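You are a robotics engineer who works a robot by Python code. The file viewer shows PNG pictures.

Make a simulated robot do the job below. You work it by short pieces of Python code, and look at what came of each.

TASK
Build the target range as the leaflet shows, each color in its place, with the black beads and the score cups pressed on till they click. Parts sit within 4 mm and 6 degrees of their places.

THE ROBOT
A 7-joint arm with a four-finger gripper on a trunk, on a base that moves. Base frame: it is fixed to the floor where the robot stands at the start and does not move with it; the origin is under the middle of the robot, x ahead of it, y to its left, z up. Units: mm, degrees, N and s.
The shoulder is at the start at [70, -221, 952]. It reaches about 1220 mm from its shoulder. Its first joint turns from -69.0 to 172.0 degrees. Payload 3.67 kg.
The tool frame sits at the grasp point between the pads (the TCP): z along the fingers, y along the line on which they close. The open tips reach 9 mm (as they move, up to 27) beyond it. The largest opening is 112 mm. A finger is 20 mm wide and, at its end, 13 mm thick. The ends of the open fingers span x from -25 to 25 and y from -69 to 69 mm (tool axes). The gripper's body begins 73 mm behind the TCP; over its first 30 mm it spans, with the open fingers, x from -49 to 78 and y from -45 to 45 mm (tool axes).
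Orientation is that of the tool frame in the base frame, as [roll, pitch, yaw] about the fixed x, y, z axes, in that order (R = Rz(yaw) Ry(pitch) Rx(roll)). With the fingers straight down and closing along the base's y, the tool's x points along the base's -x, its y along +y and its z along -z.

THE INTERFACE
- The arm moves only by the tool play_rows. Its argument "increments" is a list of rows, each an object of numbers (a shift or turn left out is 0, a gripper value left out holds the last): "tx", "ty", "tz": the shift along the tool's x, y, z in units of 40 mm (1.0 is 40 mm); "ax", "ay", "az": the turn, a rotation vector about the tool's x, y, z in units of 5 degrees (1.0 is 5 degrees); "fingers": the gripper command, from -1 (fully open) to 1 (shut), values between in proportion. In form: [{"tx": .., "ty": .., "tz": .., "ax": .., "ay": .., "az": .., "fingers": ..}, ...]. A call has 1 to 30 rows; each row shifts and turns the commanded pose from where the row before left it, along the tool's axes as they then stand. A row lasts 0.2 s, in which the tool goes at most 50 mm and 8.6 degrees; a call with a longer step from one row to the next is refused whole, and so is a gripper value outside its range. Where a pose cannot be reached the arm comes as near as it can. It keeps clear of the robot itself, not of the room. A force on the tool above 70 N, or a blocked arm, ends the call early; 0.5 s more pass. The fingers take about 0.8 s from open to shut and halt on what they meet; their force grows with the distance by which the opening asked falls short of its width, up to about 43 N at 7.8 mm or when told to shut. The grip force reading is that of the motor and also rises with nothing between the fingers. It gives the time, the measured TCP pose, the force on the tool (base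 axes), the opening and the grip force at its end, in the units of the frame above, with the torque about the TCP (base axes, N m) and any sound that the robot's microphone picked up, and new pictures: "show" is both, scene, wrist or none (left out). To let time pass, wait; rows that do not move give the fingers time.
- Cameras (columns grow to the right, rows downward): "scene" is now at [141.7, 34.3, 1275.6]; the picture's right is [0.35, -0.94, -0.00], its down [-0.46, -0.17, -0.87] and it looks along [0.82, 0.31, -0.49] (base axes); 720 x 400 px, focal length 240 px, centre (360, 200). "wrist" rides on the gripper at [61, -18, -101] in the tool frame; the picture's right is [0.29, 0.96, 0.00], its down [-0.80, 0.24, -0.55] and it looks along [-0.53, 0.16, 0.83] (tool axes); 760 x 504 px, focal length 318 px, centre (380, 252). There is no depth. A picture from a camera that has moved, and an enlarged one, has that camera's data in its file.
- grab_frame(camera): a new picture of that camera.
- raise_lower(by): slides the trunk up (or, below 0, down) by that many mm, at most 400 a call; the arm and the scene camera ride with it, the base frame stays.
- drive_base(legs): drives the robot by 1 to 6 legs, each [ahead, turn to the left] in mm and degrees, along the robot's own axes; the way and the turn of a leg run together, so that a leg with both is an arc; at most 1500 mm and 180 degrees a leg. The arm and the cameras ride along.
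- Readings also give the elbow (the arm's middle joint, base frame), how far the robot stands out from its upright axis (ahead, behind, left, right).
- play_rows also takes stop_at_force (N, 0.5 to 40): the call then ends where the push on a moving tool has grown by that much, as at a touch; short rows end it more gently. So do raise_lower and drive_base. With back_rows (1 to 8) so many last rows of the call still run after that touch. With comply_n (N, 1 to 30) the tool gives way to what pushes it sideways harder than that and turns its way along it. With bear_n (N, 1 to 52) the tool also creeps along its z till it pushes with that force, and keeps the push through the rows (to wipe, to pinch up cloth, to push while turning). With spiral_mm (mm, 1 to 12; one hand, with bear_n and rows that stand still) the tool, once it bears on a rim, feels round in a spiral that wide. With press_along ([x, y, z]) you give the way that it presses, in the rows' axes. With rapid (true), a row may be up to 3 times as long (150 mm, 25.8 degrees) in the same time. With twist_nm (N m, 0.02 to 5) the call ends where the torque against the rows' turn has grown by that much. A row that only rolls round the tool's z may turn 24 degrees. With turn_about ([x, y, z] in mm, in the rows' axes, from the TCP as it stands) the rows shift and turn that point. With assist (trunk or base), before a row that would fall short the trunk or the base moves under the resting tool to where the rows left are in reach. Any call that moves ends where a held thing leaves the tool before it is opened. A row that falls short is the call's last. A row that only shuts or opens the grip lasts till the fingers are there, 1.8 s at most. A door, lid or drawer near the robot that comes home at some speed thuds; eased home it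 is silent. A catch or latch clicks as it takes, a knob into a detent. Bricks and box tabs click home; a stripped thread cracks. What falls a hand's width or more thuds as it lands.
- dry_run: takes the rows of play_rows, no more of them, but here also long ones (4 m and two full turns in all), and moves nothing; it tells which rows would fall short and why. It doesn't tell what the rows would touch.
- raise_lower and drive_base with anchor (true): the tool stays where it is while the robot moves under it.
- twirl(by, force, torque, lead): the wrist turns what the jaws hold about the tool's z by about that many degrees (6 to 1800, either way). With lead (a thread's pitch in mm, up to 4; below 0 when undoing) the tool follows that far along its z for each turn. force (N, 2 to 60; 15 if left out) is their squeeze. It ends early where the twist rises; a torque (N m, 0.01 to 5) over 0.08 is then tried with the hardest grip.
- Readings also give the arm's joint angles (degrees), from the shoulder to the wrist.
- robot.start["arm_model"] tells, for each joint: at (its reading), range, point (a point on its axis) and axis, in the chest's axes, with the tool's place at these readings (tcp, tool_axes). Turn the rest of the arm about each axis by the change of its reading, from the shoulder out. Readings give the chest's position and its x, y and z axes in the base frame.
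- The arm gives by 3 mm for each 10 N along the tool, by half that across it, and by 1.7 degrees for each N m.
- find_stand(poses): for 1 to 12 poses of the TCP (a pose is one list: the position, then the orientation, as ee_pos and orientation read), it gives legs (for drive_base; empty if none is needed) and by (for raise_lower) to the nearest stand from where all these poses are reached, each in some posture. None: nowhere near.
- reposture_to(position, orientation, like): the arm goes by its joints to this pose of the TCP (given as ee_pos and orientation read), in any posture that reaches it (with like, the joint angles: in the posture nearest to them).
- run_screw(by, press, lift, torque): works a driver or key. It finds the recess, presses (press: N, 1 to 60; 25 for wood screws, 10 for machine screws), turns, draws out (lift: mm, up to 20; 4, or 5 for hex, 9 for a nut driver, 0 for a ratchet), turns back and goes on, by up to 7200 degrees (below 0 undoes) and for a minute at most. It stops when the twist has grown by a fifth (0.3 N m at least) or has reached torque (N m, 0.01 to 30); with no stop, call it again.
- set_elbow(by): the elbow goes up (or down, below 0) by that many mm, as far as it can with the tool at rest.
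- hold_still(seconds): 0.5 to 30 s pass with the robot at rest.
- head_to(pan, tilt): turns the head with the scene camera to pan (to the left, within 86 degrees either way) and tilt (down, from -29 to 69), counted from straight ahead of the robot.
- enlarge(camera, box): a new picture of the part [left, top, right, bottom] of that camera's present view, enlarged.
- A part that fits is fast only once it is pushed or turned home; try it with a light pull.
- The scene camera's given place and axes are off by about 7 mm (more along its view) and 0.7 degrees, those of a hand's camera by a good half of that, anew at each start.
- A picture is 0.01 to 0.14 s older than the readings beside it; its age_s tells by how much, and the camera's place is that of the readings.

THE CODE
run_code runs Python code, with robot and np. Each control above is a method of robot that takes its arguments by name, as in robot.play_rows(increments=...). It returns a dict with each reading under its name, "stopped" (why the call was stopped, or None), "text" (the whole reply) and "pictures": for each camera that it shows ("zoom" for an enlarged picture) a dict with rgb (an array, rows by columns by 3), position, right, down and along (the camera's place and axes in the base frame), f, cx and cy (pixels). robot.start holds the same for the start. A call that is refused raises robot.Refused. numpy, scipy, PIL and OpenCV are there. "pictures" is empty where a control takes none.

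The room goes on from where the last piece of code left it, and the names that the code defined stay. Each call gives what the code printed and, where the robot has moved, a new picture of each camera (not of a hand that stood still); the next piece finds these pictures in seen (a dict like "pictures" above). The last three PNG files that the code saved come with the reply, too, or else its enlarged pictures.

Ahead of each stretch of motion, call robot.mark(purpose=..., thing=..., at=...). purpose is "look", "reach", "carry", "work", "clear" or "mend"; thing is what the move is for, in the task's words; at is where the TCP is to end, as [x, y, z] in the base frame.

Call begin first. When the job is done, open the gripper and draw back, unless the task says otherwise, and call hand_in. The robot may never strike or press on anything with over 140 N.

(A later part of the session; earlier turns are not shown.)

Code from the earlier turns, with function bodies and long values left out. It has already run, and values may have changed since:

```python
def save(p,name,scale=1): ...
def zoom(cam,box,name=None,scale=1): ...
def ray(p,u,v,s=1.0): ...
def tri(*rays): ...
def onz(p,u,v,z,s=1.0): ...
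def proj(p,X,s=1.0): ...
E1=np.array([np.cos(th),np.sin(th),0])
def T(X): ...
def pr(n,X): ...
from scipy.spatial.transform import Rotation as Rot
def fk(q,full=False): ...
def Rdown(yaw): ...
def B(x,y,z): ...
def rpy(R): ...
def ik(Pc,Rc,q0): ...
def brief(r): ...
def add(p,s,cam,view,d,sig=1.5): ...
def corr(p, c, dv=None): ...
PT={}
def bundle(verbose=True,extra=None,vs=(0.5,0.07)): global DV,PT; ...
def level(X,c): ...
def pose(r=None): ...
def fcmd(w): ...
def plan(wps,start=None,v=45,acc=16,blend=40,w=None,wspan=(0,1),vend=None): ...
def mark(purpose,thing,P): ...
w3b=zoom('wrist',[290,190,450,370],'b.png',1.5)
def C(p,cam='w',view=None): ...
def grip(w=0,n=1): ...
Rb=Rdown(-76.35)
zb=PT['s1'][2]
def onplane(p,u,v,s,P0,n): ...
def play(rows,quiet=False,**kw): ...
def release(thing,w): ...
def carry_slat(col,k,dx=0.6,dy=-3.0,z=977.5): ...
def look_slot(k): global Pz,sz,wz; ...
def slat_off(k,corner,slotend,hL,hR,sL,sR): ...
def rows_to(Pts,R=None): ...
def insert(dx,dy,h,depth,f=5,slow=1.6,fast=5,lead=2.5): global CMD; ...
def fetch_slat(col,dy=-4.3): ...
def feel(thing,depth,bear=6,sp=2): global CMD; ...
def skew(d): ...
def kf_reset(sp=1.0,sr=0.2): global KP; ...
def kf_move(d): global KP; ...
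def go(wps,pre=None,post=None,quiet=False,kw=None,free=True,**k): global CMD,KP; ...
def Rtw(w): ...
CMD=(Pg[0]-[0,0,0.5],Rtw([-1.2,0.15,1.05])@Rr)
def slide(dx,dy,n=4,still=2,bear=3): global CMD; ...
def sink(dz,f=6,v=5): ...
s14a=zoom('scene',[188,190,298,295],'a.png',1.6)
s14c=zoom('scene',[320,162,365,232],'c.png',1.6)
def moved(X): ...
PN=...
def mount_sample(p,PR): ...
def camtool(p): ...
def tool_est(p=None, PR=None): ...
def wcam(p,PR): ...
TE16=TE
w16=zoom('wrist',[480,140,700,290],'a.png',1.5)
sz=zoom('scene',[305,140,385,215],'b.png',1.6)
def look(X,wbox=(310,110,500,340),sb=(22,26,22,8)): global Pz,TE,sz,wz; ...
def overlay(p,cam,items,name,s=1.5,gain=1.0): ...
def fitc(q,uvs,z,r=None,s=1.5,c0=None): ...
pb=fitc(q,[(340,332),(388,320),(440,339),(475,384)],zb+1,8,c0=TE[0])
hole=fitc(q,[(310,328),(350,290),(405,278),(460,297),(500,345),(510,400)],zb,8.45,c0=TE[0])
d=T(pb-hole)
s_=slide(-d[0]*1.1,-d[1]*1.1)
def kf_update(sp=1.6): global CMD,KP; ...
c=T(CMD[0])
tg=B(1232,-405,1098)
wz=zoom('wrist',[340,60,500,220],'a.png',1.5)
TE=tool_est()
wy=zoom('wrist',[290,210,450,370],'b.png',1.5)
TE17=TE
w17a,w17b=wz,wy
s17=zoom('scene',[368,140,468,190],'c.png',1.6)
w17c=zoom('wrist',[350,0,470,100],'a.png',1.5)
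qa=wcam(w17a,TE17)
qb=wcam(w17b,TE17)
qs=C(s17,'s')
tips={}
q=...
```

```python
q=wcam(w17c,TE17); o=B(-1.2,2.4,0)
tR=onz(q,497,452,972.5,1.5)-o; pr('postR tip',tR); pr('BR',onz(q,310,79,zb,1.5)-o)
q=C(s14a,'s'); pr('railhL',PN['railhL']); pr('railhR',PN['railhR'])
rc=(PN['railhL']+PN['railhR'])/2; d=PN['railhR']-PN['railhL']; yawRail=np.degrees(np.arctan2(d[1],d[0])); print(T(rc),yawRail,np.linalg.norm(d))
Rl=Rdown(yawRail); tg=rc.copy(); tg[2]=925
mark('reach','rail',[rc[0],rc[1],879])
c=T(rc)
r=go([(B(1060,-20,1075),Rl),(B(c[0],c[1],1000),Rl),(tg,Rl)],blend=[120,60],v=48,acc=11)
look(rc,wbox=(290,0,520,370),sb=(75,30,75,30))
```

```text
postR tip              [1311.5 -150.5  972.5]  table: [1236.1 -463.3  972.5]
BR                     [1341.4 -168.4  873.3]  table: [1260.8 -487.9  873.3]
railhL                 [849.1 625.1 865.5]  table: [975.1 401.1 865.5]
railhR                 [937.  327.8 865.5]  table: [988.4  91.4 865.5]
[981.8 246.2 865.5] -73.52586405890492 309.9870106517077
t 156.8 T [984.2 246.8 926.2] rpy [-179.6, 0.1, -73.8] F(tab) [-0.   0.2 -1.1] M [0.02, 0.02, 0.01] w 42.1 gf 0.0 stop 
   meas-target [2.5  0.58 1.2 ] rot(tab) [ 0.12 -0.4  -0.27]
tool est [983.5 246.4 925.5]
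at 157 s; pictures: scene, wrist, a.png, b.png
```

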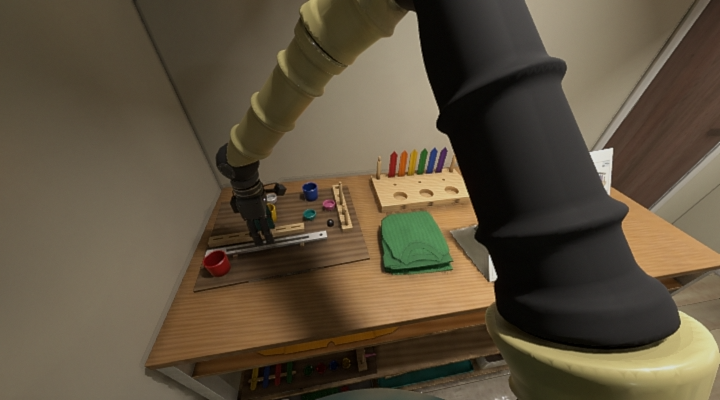

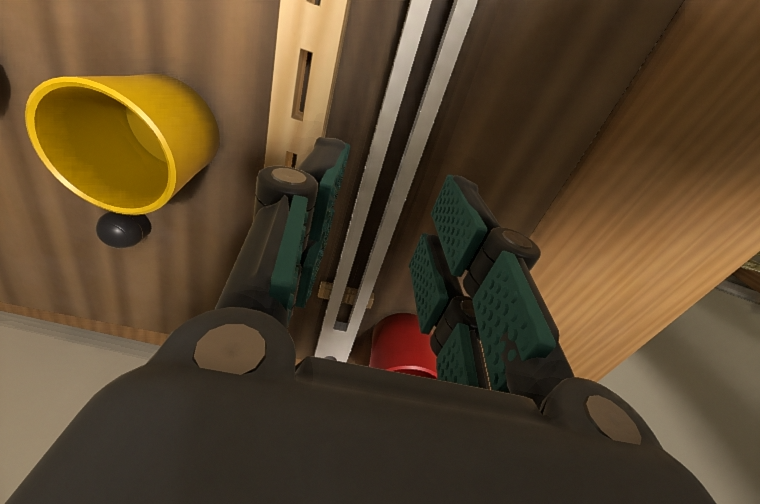

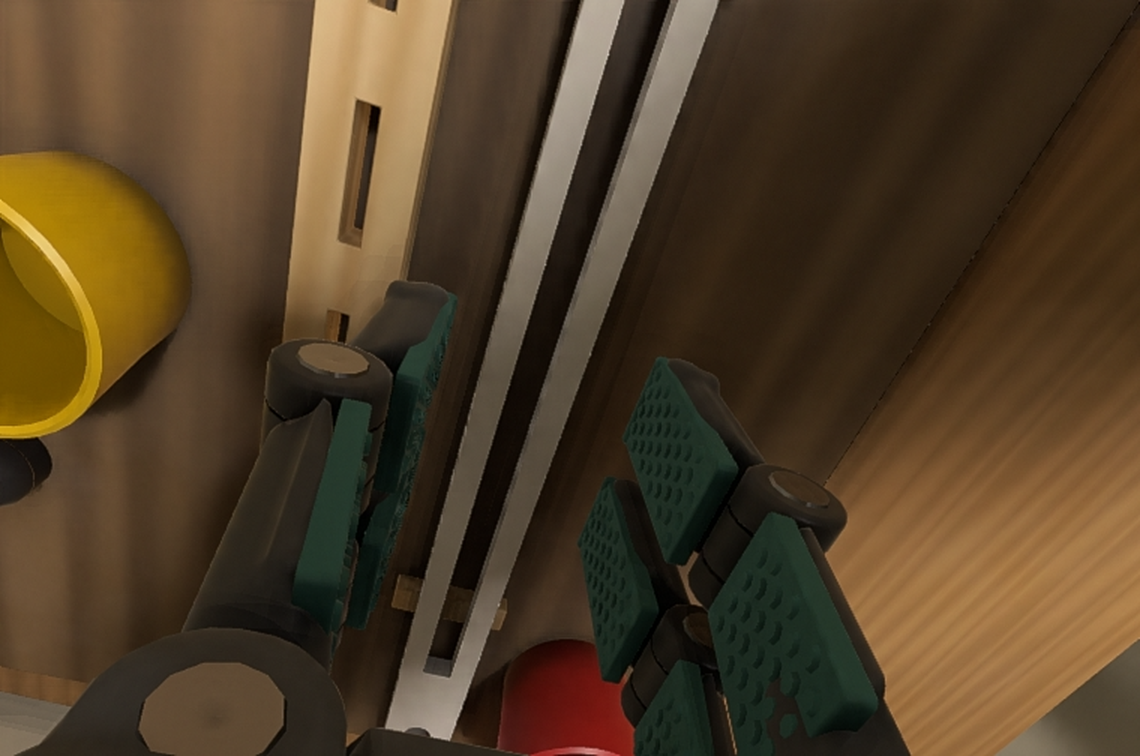

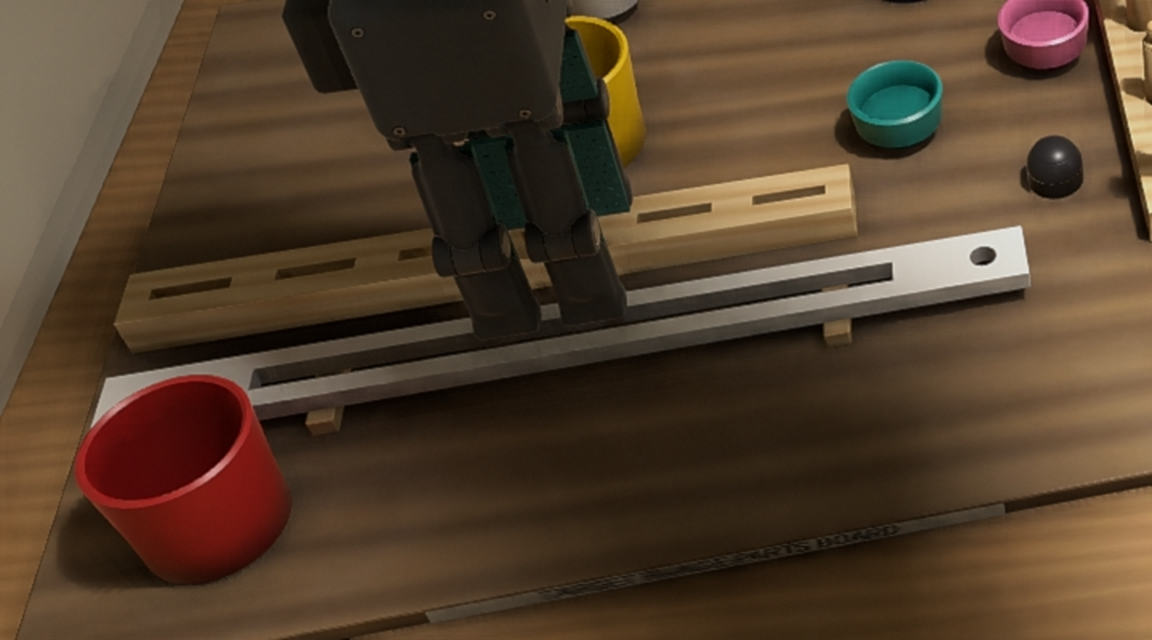

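```python
q=wcam(wz,TE)
a=(onz(q,580,0,865.5,1.5)+onz(q,718,0,865.5,1.5))/2; b=(onz(q,389,720,865.5,1.5)+onz(q,461,725,865.5,1.5))/2; e=onz(q,437,674,865.5,1.5)
pr('a',a); pr('b',b); pr('slot end',e); d=(a-b)/np.linalg.norm(a-b); print('yaw',np.degrees(np.arctan2(d[1],d[0])))
qs=C(sz,'s'); t=onz(qs,1029,272,865.5,1.6); pr('bottom',onplane(qs,1029,287,1.6,t,E1))
sl=onz(qs,892,271,865.5,1.6); hr=onz(qs,983,256,865.5,1.6); print('slot end to hole',np.linalg.norm(sl-hr)); pr('hr',hr)
cen=e+d*119; pr('centre',cen); print('CMD',T(CMD[0]))
```

```text
a                      [917.3 397.9 865.5]  table: [986.3 164.2 865.5]
b                      [849.5 616.6 865.5]  table: [973.5 392.8 865.5]
slot end               [858.8 590.2 865.5]  table: [976.1 364.9 865.5]
yaw -72.77957802204537
bottom                 [929.6 308.4 856.6]  table: [976.6  74.3 856.6]
slot end to hole 36.20104545789367
hr                     [937.  327.5 865.5]  table: [988.4  91.1 865.5]
centre                 [894.1 476.6 865.5]  table: [982.8 246.1 865.5]
CMD [982.1 246.4 925.4]
at 157 s; pictures: none, as the robot has not moved
```

```python
Rl=Rdown(-73.3)
r=go([(B(982.3,246.1,880.5),Rl)],v=18,acc=7,post=grip(14))
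look(rc,wbox=(290,0,520,370),sb=(75,30,75,30)); TEg=TE; wg=wz; sg=sz
```

```text
t 158.6 T [984.1 247.4 879.1] rpy [-179.8, 0.1, -73.3] F(tab) [ 0.2  0.8 -0.3] M [-0.01, -0.02, -0.01] w 26.1 gf 42.4 stop 
   meas-target [ 1.78  1.28 -1.4 ] rot(tab) [ 0.11 -0.2  -0.  ]
tool est [984.9 247.3 879.4]
at 159 s; pictures: scene, wrist, a.png, b.png
```

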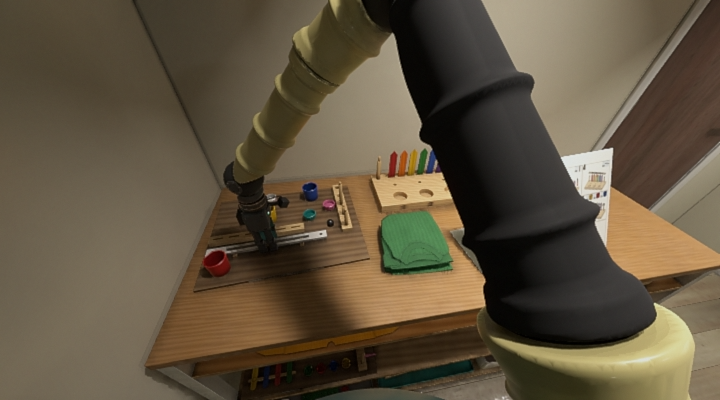

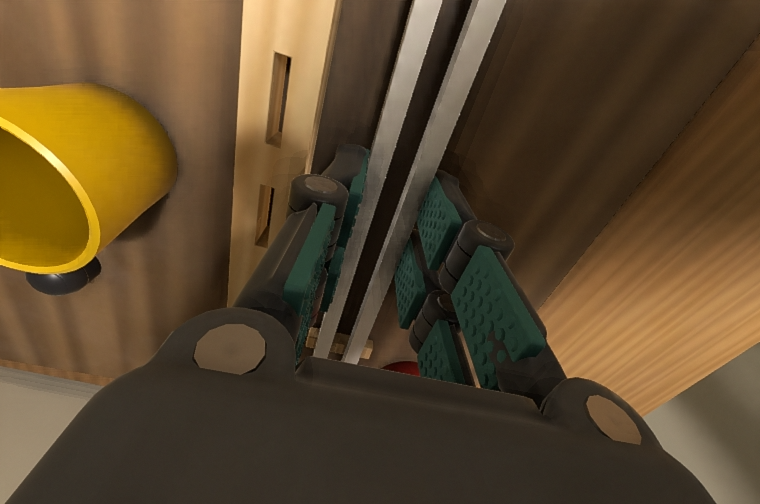

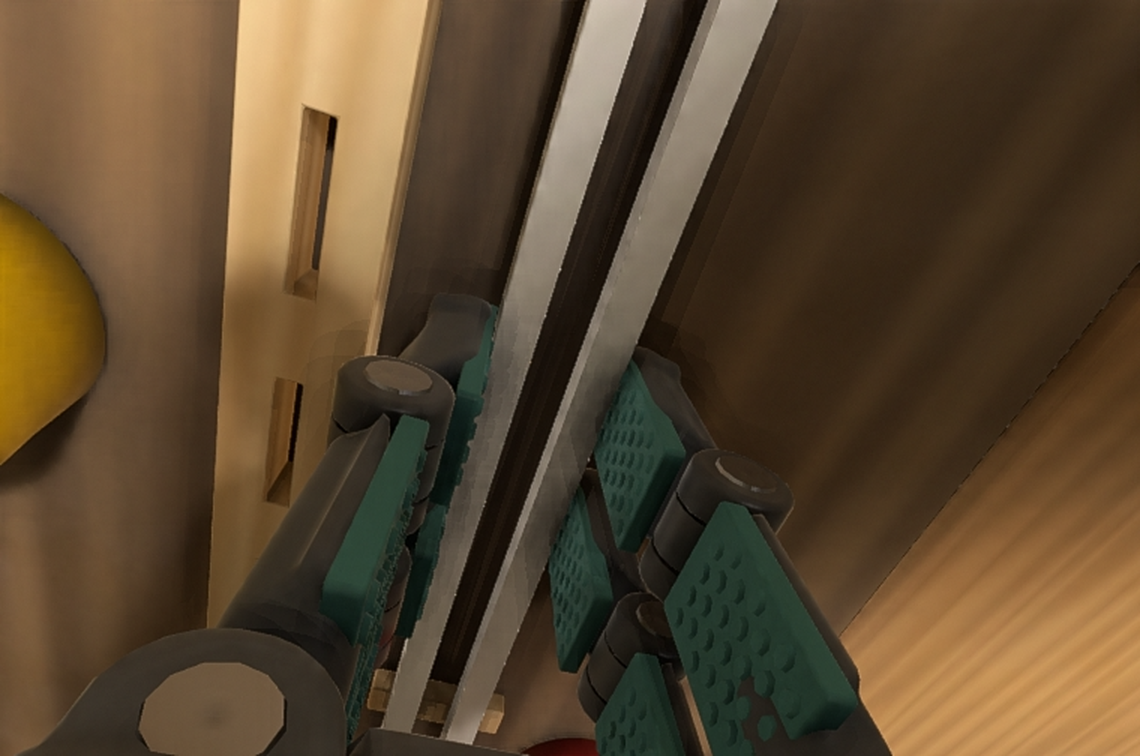

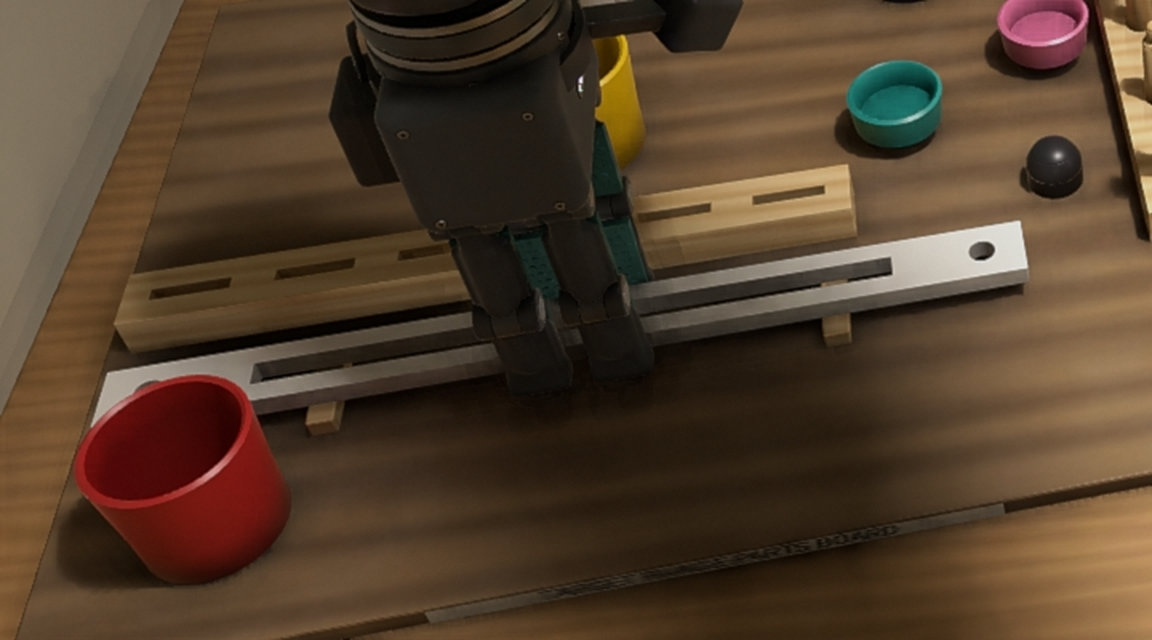

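```python
Rk=Rdown(-76.65); c=T(CMD[0]); tg=B(1236.3,-306.0,1024)
mark('carry','rail',B(1237.7,-306,976))
r=go([(B(c[0],c[1],1040),CMD[1]),(B(1236.3,-306.0,1062),Rk),(tg,Rk)],blend=[50,32],v=44,acc=9)
look(B(1237,-307,985),wbox=(290,0,520,370),sb=(50,22,50,22))
```

```text
t 164.4 T [1238.  -303.6 1024.5] rpy [179.8, 0.2, -77.0] F(tab) [-0.5 -0.6 -0.8] M [0.0, 0.0, 0.01] w 26.1 gf 42.9 stop 
   meas-target [1.72 2.38 0.5 ] rot(tab) [ 0.2   0.2  -0.35]
tool est [1237.4 -303.5 1023.9]
at 164 s; pictures: scene, wrist, a.png, b.png
```

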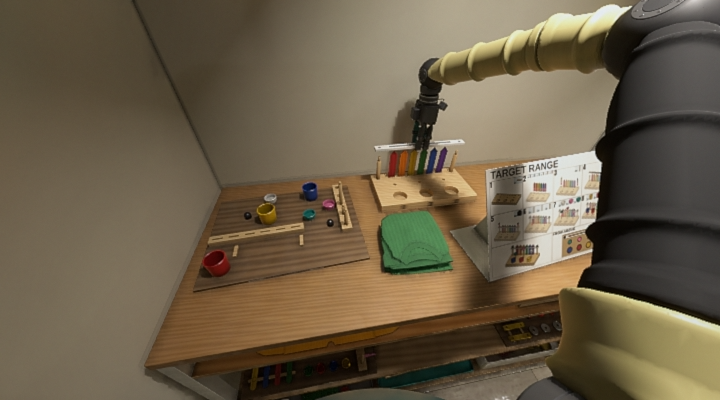

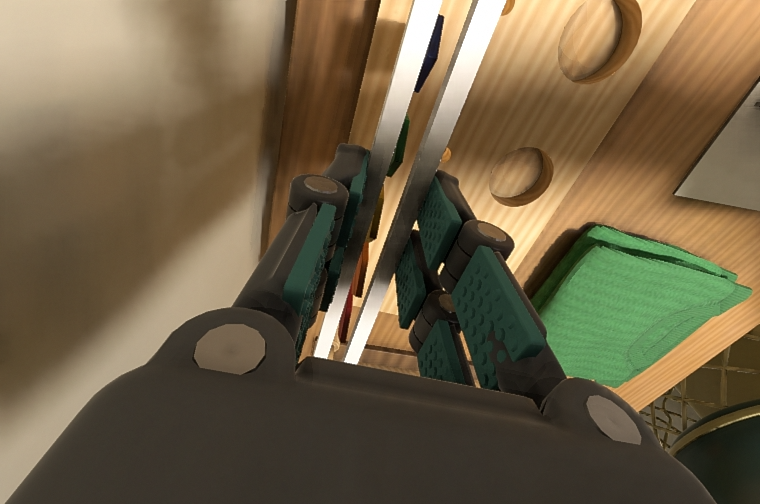

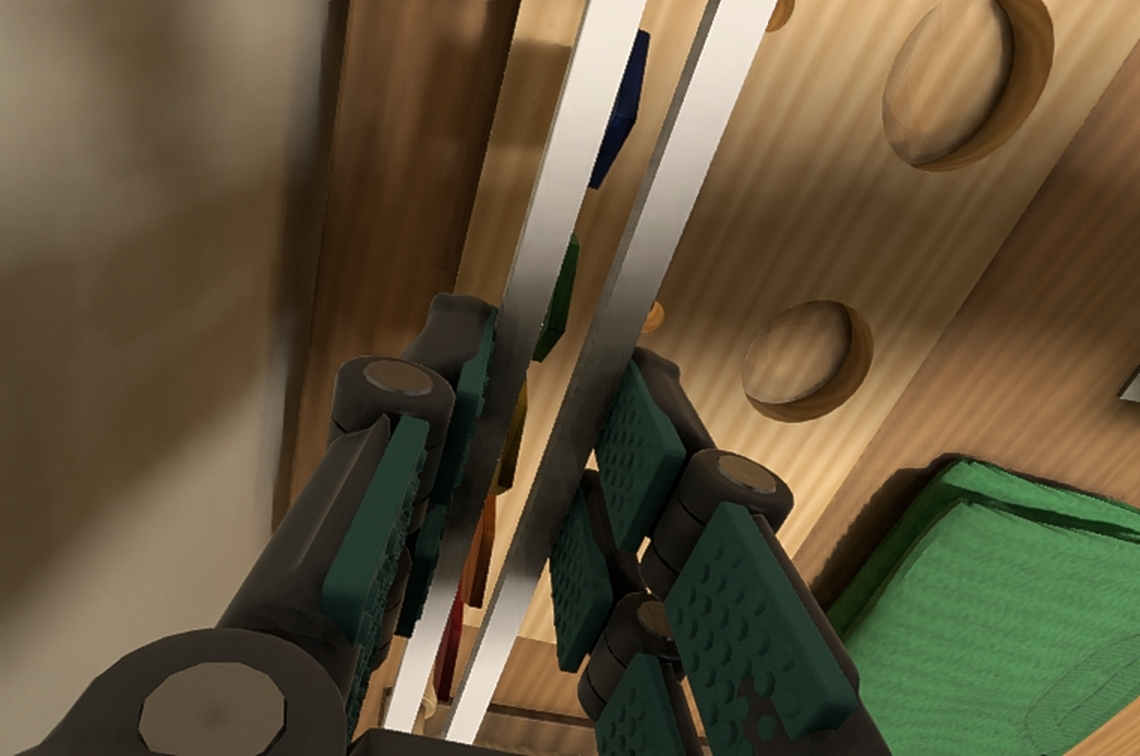

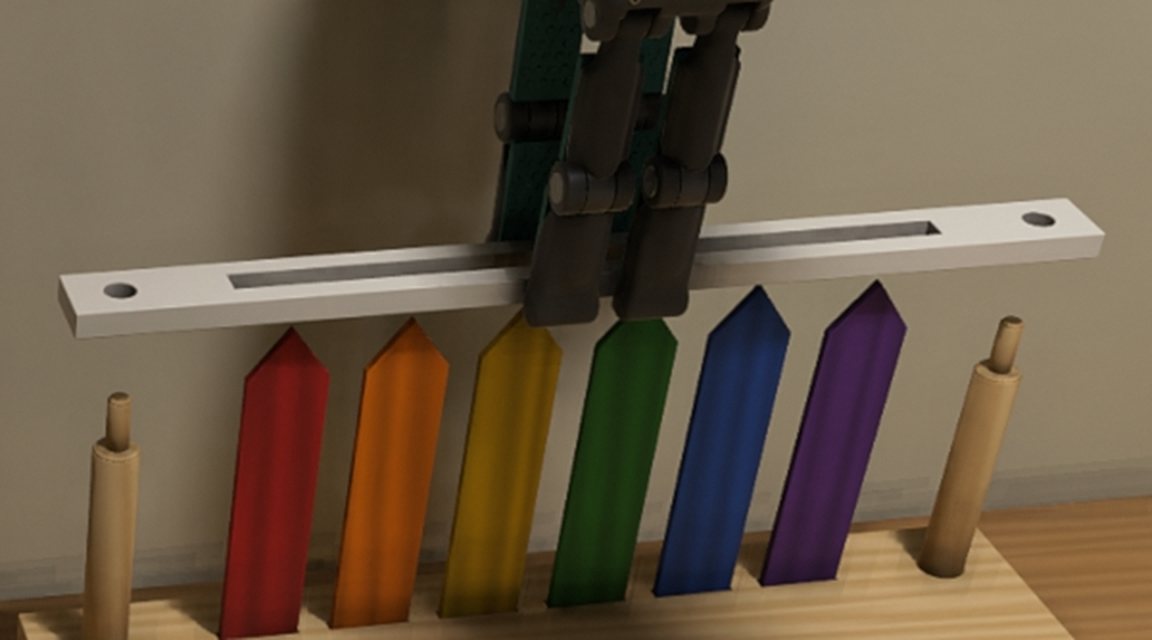

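```python
w18a=zoom('wrist',[370,0,520,185],'a.png',1.5); w18b=zoom('wrist',[300,220,420,370],'b.png',1.5)
qs=C(sz,'s'); zt=TE[0][2]-13.7
for n,uv in [('holeL',(120,290)),('holeR',(1038,219))]: pr(n,onz(qs,*uv,zt,1.6)); pr(n+' on x',onplane(qs,*uv,1.6,TE[0]+E1*(2.4 if n=='holeL' else -2.4),E1))
for n,uv,x in [('tipL',(119,397),1239.2),('tipR',(1011,321),1236.1)]: pr(n,onplane(qs,*uv,1.6,B(x,0,0),E1))
```

```text
holeL                  [1238.9  154.8 1010.2]  table: [1239.6 -149.5 1010.2]
holeL on x             [1239.1  154.8 1010.1]  table: [1239.8 -149.6 1010.1]
holeR                  [1309.2 -147.3 1010.2]  table: [1234.6 -459.7 1010.2]
holeR on x             [1309.5 -147.5 1010. ]  table: [1235.  -459.9 1010. ]
tipL                   [1239.   152.9  971.9]  table: [1239.2 -151.4  971.9]
tipR                   [1311.1 -149.1  971.8]  table: [1236.1 -461.9  971.8]
at 164 s; pictures: a.png, b.png
```

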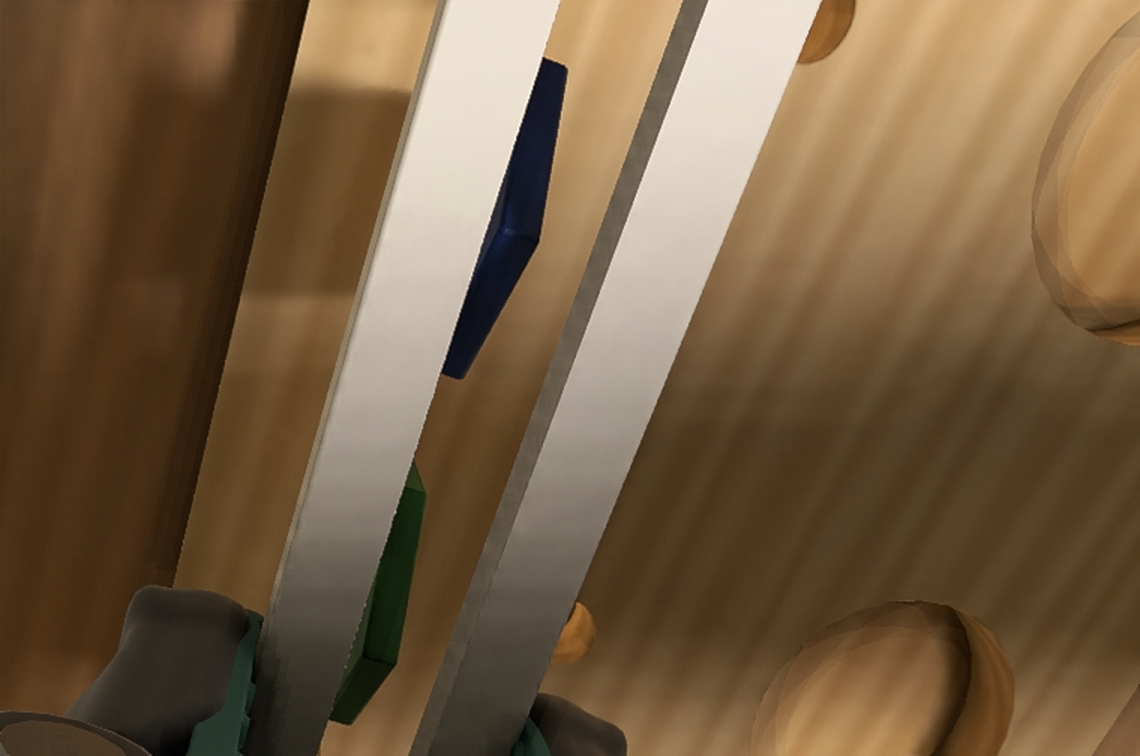

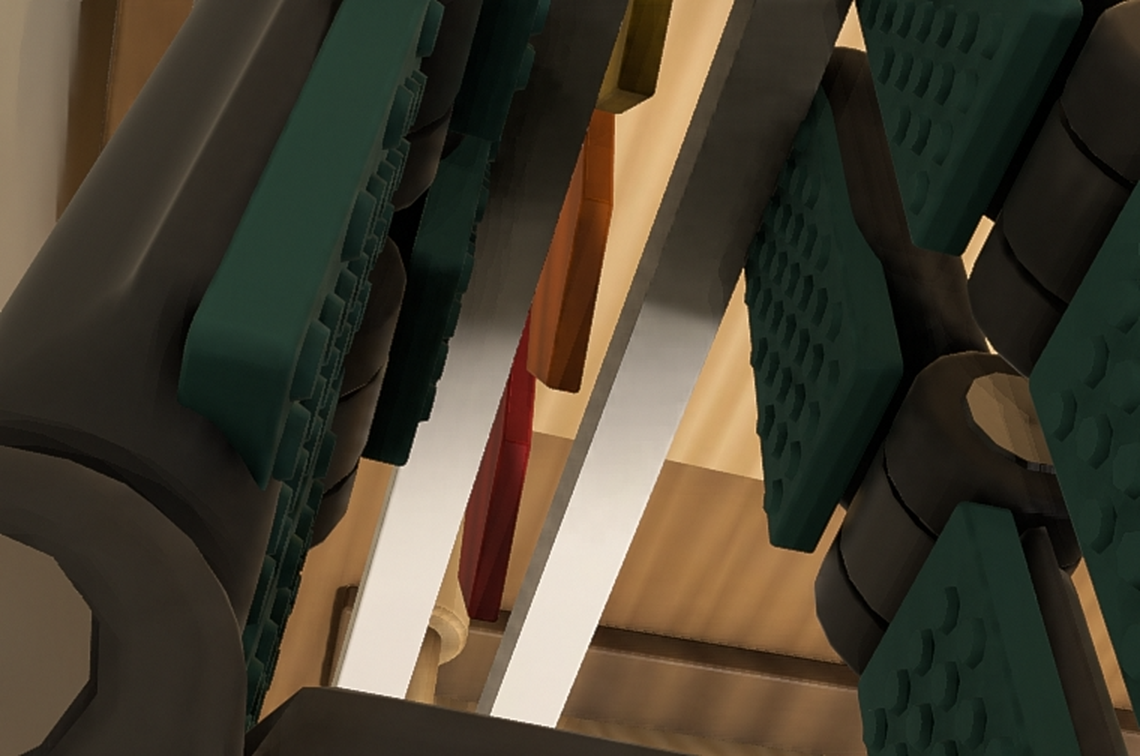

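```python
qa=wcam(w18a,TE); qb=wcam(w18b,TE)
A1=onz(qa,560,0,zt,1.5); A2=onz(qa,709,0,zt,1.5); B1=onz(qb,405,696,zt,1.5); B2=onz(qb,491,714,zt,1.5)
a=(A1+A2)/2; b=(B1+B2)/2; d=(a-b)/np.linalg.norm(a-b); nrm=np.array([-d[1],d[0],0]); print('yaw',np.degrees(np.arctan2(d[1],d[0])),'slot w',(A1-A2)@nrm,(B1-B2)@nrm,T(a),T(b))
cur={}
for n,q,uv in [('blue',qa,(520,234)),('green',qa,(377,661)),('yellow',qb,(638,94)),('orange',qb,(565,390)),('red',qb,(483,620))]:
    X=onz(q,*uv,993.8,1.5); cur[n]=X; print(n,T(X),'off',round((X-a)@nrm,2),'vs before',T(X-tips[n]))
sh=np.mean([cur[n]-tips[n] for n in cur],0); X=tips['purple']+sh; print('purple',T(X),round((X-a)@nrm,2))
for n,X in [('postL',B(1237.9,-149,0)+sh),('postR',tR+o+sh)]: print(n,T(X),round((X-a)[:2]@nrm[:2],2))
print('CMD',T(CMD[0]),rpy(CMD[1]))
```

```text
yaw -76.7590178068271 slot w 10.133769680097734 10.161248789703242 [1236.4 -381.7 1010.2] [1238.6 -210.6 1010.2]
blue [1236.6 -366.1  993.8] off 0.04 vs before [ 0.5 -0.4  0.5]
green [1237.1 -326.4  993.8] off 0.04 vs before [-0.1 -1.   0.5]
yellow [1237.  -286.4  993.8] off -0.66 vs before [ 0.1 -1.3  0.5]
orange [1234.6 -246.7  993.8] off -3.55 vs before [-0.1 -2.   0.5]
red [1235.3 -206.4  993.8] off -3.39 vs before [ 0.  -2.2  0.5]
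purple [1232.1 -406.9  993.8] -3.9
postL [1238.  -150.4    0.5] -1.45
postR [1235.  -462.3  973. ] -0.33
CMD [1236.4 -305.9 1024.1] [180.    0.  -76.7]
at 164 s; pictures: none, as the robot has not moved
```

```python
def rows_poses(poses):
    Pc,Rc=CMD; rows=[]
    for Pn,Rn in poses:
        t=Rc.T@(Pn-Pc)/40; a=np.degrees(Rot.from_matrix(Rc.T@Rn).as_rotvec())/5
        rows.append(dict(tx=float(t[0]),ty=float(t[1]),tz=float(t[2]),ax=float(a[0]),ay=float(a[1]),az=float(a[2]))); Pc,Rc=Pn,Rn
    return rows
P0,R0=CMD; ps=[]
for dx,dy,dz,yw in [(-0.5,-0.1,2,0),(-0.8,-0.2,4,0),(-0.8,-0.2,6,0),(-0.8,-0.2,8,0),(-0.8,-0.2,11,0),(-0.8,-0.2,15,0),(-0.3,-0.2,19,0.1),(0.2,-0.2,23,0.2),(0.2,-0.2,26,0.2),(0.2,-0.2,28,0.2),(0.2,-0.2,30,0.2),(0.2,-0.2,32,0.2),(0.2,-0.2,36,0.2),(0.2,-0.2,40,0.2),(0.2,-0.2,44,0.2),(0.2,-0.2,48,0.2),(0.2,-0.2,51,0.2),(0.2,-0.2,54,0.2)]:
    ps.append((P0+B(dx,dy,-dz),Rtw([0,0,yw])@R0))
r=play(rows_poses(ps),stop_at_force=5)
P=pose()[0]; i=int(np.argmin([abs(p[0][2]-P[2]) for p in ps])); CMD=(np.array([*ps[i][0][:2],P[2]]),ps[i][1]); KP[2,2]+=2
look(B(1237,-307,965),wbox=(290,0,520,370),sb=(50,22,50,22))
```

```text
t 168.4 T [1236.8 -303.5  977.1] rpy [180.0, 0.2, -76.6] F(tab) [ 0.3  0.9 -0.2] M [0.0, -0.02, 0.02] w 26.1 gf 42.7 stop stopped in row 18: the force on the tool changed by as much as was asked; the commanded pose now lies on the row's line, as far along as the tool got
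tool est [1237.  -304.1  977.5]
at 168 s; pictures: scene, wrist, a.png, b.png
```

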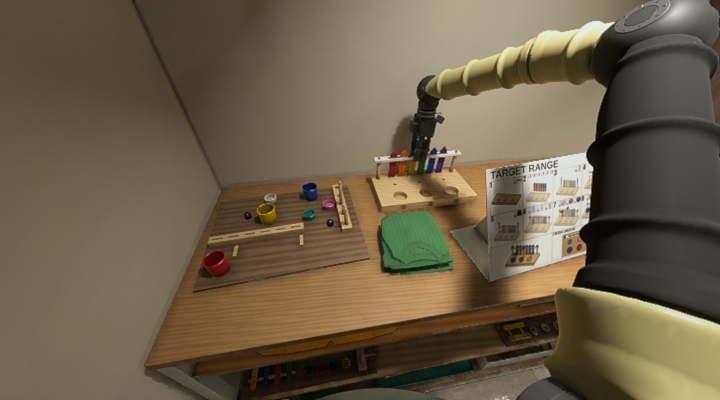

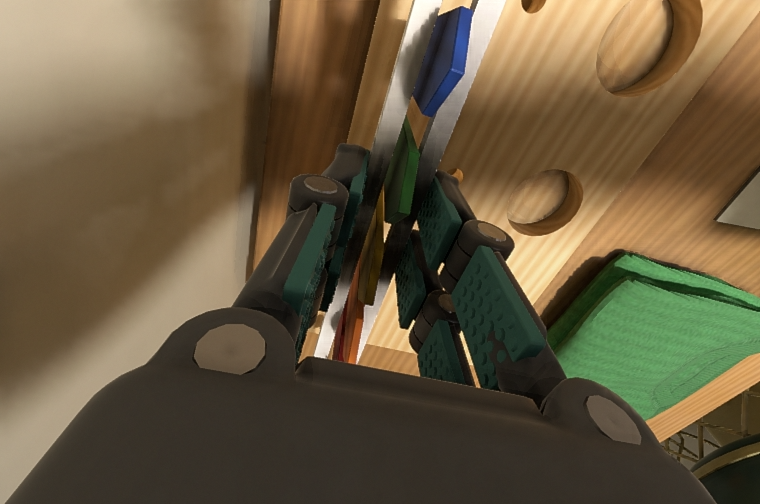

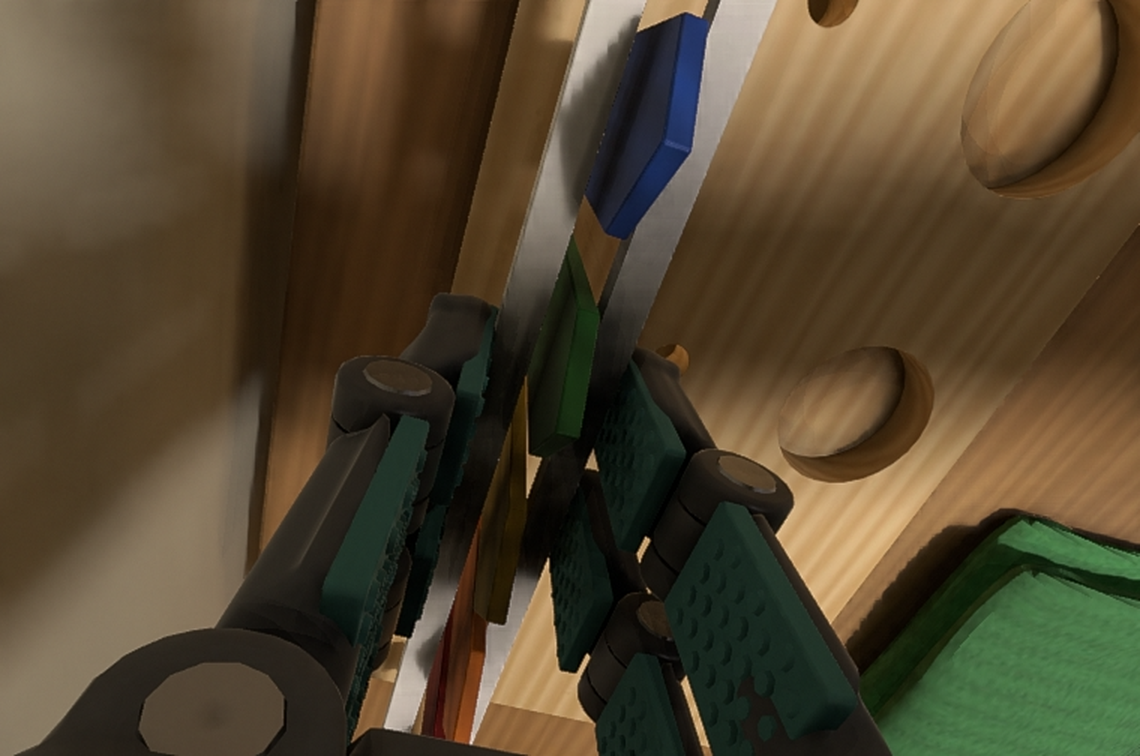

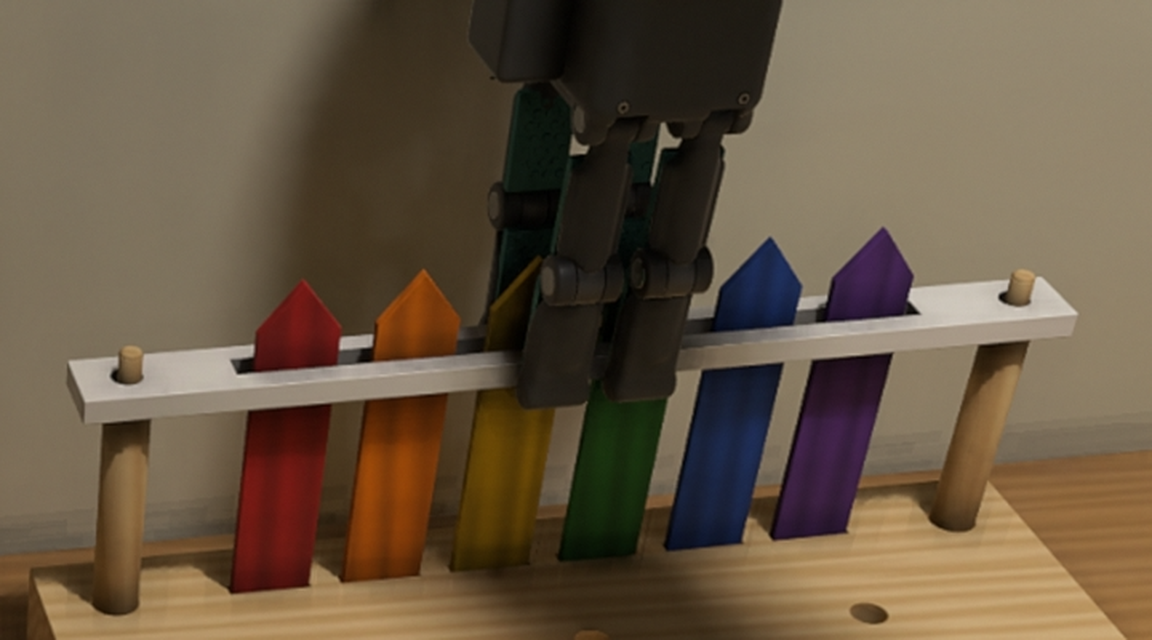

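```python
q=C(s14c,'s'); zB=847.2
F=onz(q,464,593,zB,1.6); hd=F-q['position']; hd[2]=0; hd/=np.linalg.norm(hd)
dia=np.linalg.norm(onplane(q,429,562,1.6,F+hd*11,hd)-onplane(q,497,560,1.6,F+hd*11,hd)); c1=F+hd*dia/2; print('dia',dia); pr('bead1',c1)
o_,d_=ray(q,462,519,1.6); 
# dome of radius dia/2 tangent to the top ray
zs=np.arange(850,875,0.1); dist=[np.linalg.norm(np.cross(np.array([c1[0],c1[1],z])-o_,d_)) for z in zs]; zc=zs[np.argmin(np.abs(np.array(dist)[:150]-dia/2))]; print('dome centre z',zc,'top',zc+dia/2)
pr('seam',onplane(q,464,580,1.6,F,hd))
q=C(s14a,'s'); F=onz(q,607,181,zB,1.6); hd=F-q['position']; hd[2]=0; hd/=np.linalg.norm(hd); c2=F+hd*dia/2; pr('bead2',c2)
release('rail',42)
c=T(CMD[0]); b=T(c1); tg=B(b[0],b[1],912)
mark('reach','black bead',B(b[0],b[1],878))
r=go([(B(c[0],c[1],1055),CMD[1]),(B(b[0],b[1],1030),Rb),(tg,Rb)],blend=[35,32],v=48,acc=11)
look(c1,wbox=(320,110,480,270),sb=(22,26,22,10))
```

```text
dia 24.585777709356158
bead1                  [999.9 310.4 847.2]  table: [1045.3   59.3  847.2]
dome centre z 855.4000000000012 top 867.6928888546793
seam                   [988.  307.1 853.8]  table: [1033.    58.9  853.8]
bead2                  [1012.7  598.1  847.2]  table: [1127.3  335.3  847.2]
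t 168.9 T [1237.4 -305.4  977.7] rpy [180.0, 0.2, -76.6] F(tab) [ 0.6 -0.2 -0.5] M [0.01, 0.02, 0.01] w 41.6 gf 0.0 stop 
   mean force : [-0.35, 0.16, -0.39]
t 172.8 T [1046.2   60.5  912.9] rpy [180.0, 0.2, -76.6] F(tab) [-0.6 -0.6  0.3] M [-0.01, 0.03, -0.01] w 41.6 gf 0.0 stop 
   meas-target [0.95 1.22 0.9 ] rot(tab) [ 0.2  -0.   -0.25]
tool est [1046.    60.2  913.1]
at 173 s; pictures: scene, wrist, a.png, b.png
```

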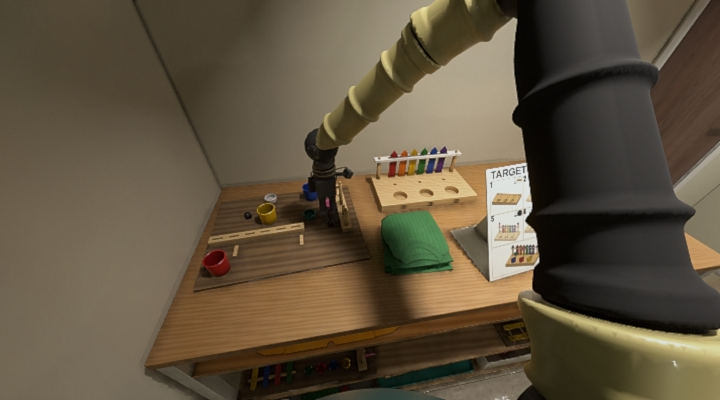

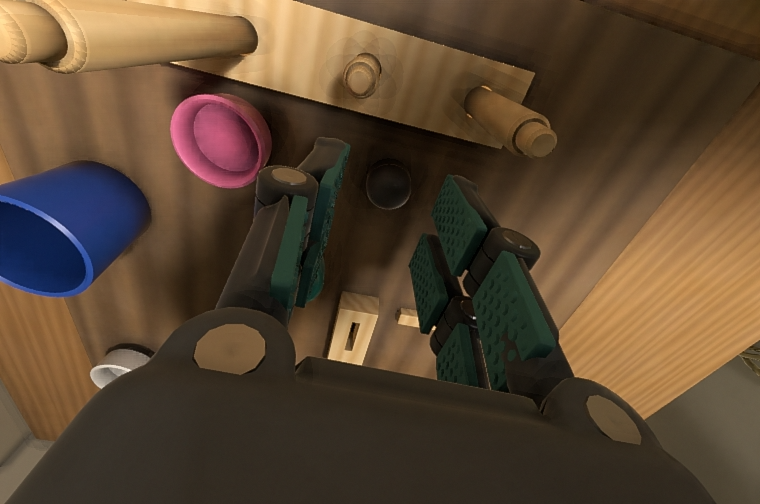

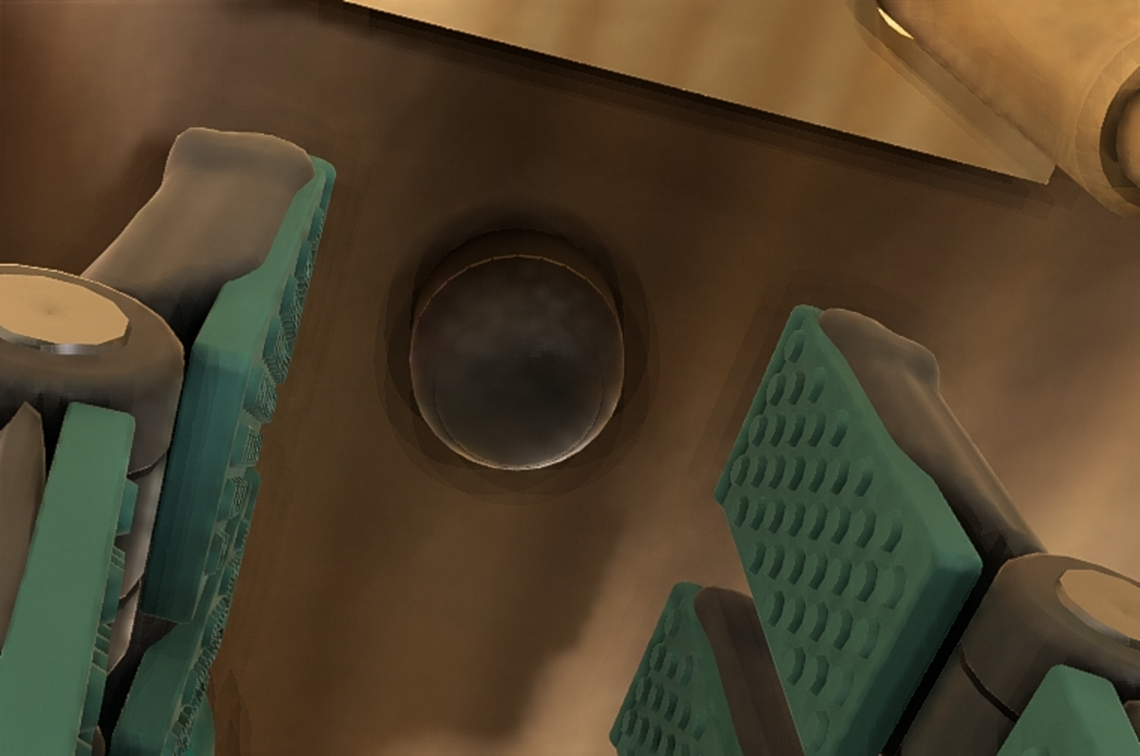

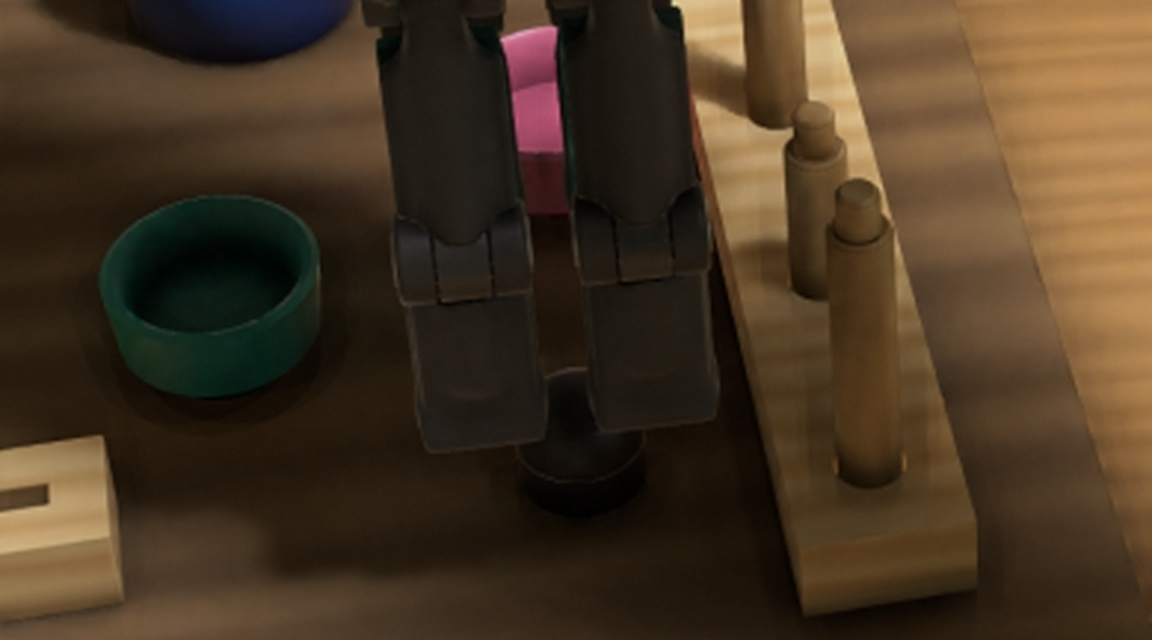

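```python
q=wcam(wz,TE); qs=C(sz,'s')
bb=fitc(q,[(420,290),(460,245),(520,229),(575,243),(612,285)],zB,12,c0=c1); pr('bottom',bb)
for z in (855,857,859): pr('seam',fitc(q,[(416,322),(450,277),(520,256),(585,278),(617,322)],z,12,c0=c1))
for z in (857,859,861): pr('sphere',onz(q,517,363,z,1.5))
print(T(tri(ray(q,517,363,1.5),ray(qs,581,432,1.6))[0]))
o_,d_=ray(q,517,363,1.5); _,d2=ray(q,411,363,1.5); _,d3=ray(q,624,363,1.5); print('radius at 858',np.sin(np.arccos(d2@d3)/2)*np.linalg.norm(onz(q,517,363,858,1.5)-o_))
hd=bb-qs['position']; hd[2]=0; hd/=np.linalg.norm(hd); F=bb-hd*12
pr('base front',onplane(qs,581,516,1.6,F,hd)); pr('seam front',onplane(qs,581,484,1.6,F,hd))
for x in (-21,-27,-34): pr('tip',onplane(qs,485,448,1.6,TE[0]+E1*x,E1))
qq=wcam(seen['wrist'],TE); pr('p2 tip',onz(qq,361,78,908.5)); pr('p1 tip',onz(qq,541,145,932.4))
print('CMD',T(CMD[0]))
```

```text
res [0.24, -0.04, -0.2, 0.09, 0.17]
bottom                 [997.5 309.5 847.2]  table: [1042.7   59.   847.2]
   res [0.08, 0.05, -0.13, 0.03, 0.1]
seam                   [997.4 310.1 855. ]  table: [1042.8   59.6  855. ]
   res [0.01, 0.06, -0.08, 0.03, 0.02]
seam                   [997.7 309.6 857. ]  table: [1043.   59.  857.]
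   res [-0.07, 0.06, -0.03, 0.04, -0.05]
seam                   [998.1 309.1 859. ]  table: [1043.2   58.4  859. ]
sphere                 [997.4 309.8 857. ]  table: [1042.8   59.3  857. ]
sphere                 [997.9 309.2 859. ]  table: [1043.    58.6  859. ]
sphere                 [998.3 308.5 861. ]  table: [1043.3   57.8  861. ]
[1042.8   58.2  858.6]
radius at 858 11.904259475785803
base front             [985.7 307.2 848.7]  table: [1030.7   59.6  848.7]
seam front             [985.8 306.6 857.1]  table: [1030.7   59.   857.1]
tip                    [976.3 321.  875.2]  table: [1025.    75.3  875.2]
tip                    [970.5 319.5 881.3]  table: [1019.    75.2  881.3]
tip                    [963.8 317.7 888.3]  table: [1012.    75.1  888.3]
p2 tip                 [1034.3  266.6  908.5]  table: [1068.1    8.4  908.5]
p1 tip                 [986.4 253.9 932.4]  table: [1018.5    7.7  932.4]
CMD [1045.3   59.3  912.4]
at 173 s; pictures: none, as the robot has not moved
```

```python
tg=B(1042.6,59.1,877.8)
r=go([(tg+[0,0,14],Rb),(tg,Rb)],v=12,acc=5,blend=8,post=grip(10))
look(c1,wbox=(320,130,480,290),sb=(22,22,22,10)); TEg=TE
```

```text
t 175.0 T [1042.9   60.1  877.7] rpy [179.9, 0.2, -76.6] F(tab) [-0.1  0.9  1. ] M [-0.01, 0.04, 0.0] w 21.6 gf 43.0 stop 
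   meas-target [ 0.31  0.98 -0.1 ] rot(tab) [ 0.2   0.1  -0.25]
tool est [1042.9   59.6  877.3]
at 175 s; pictures: scene, wrist, a.png, b.png
```

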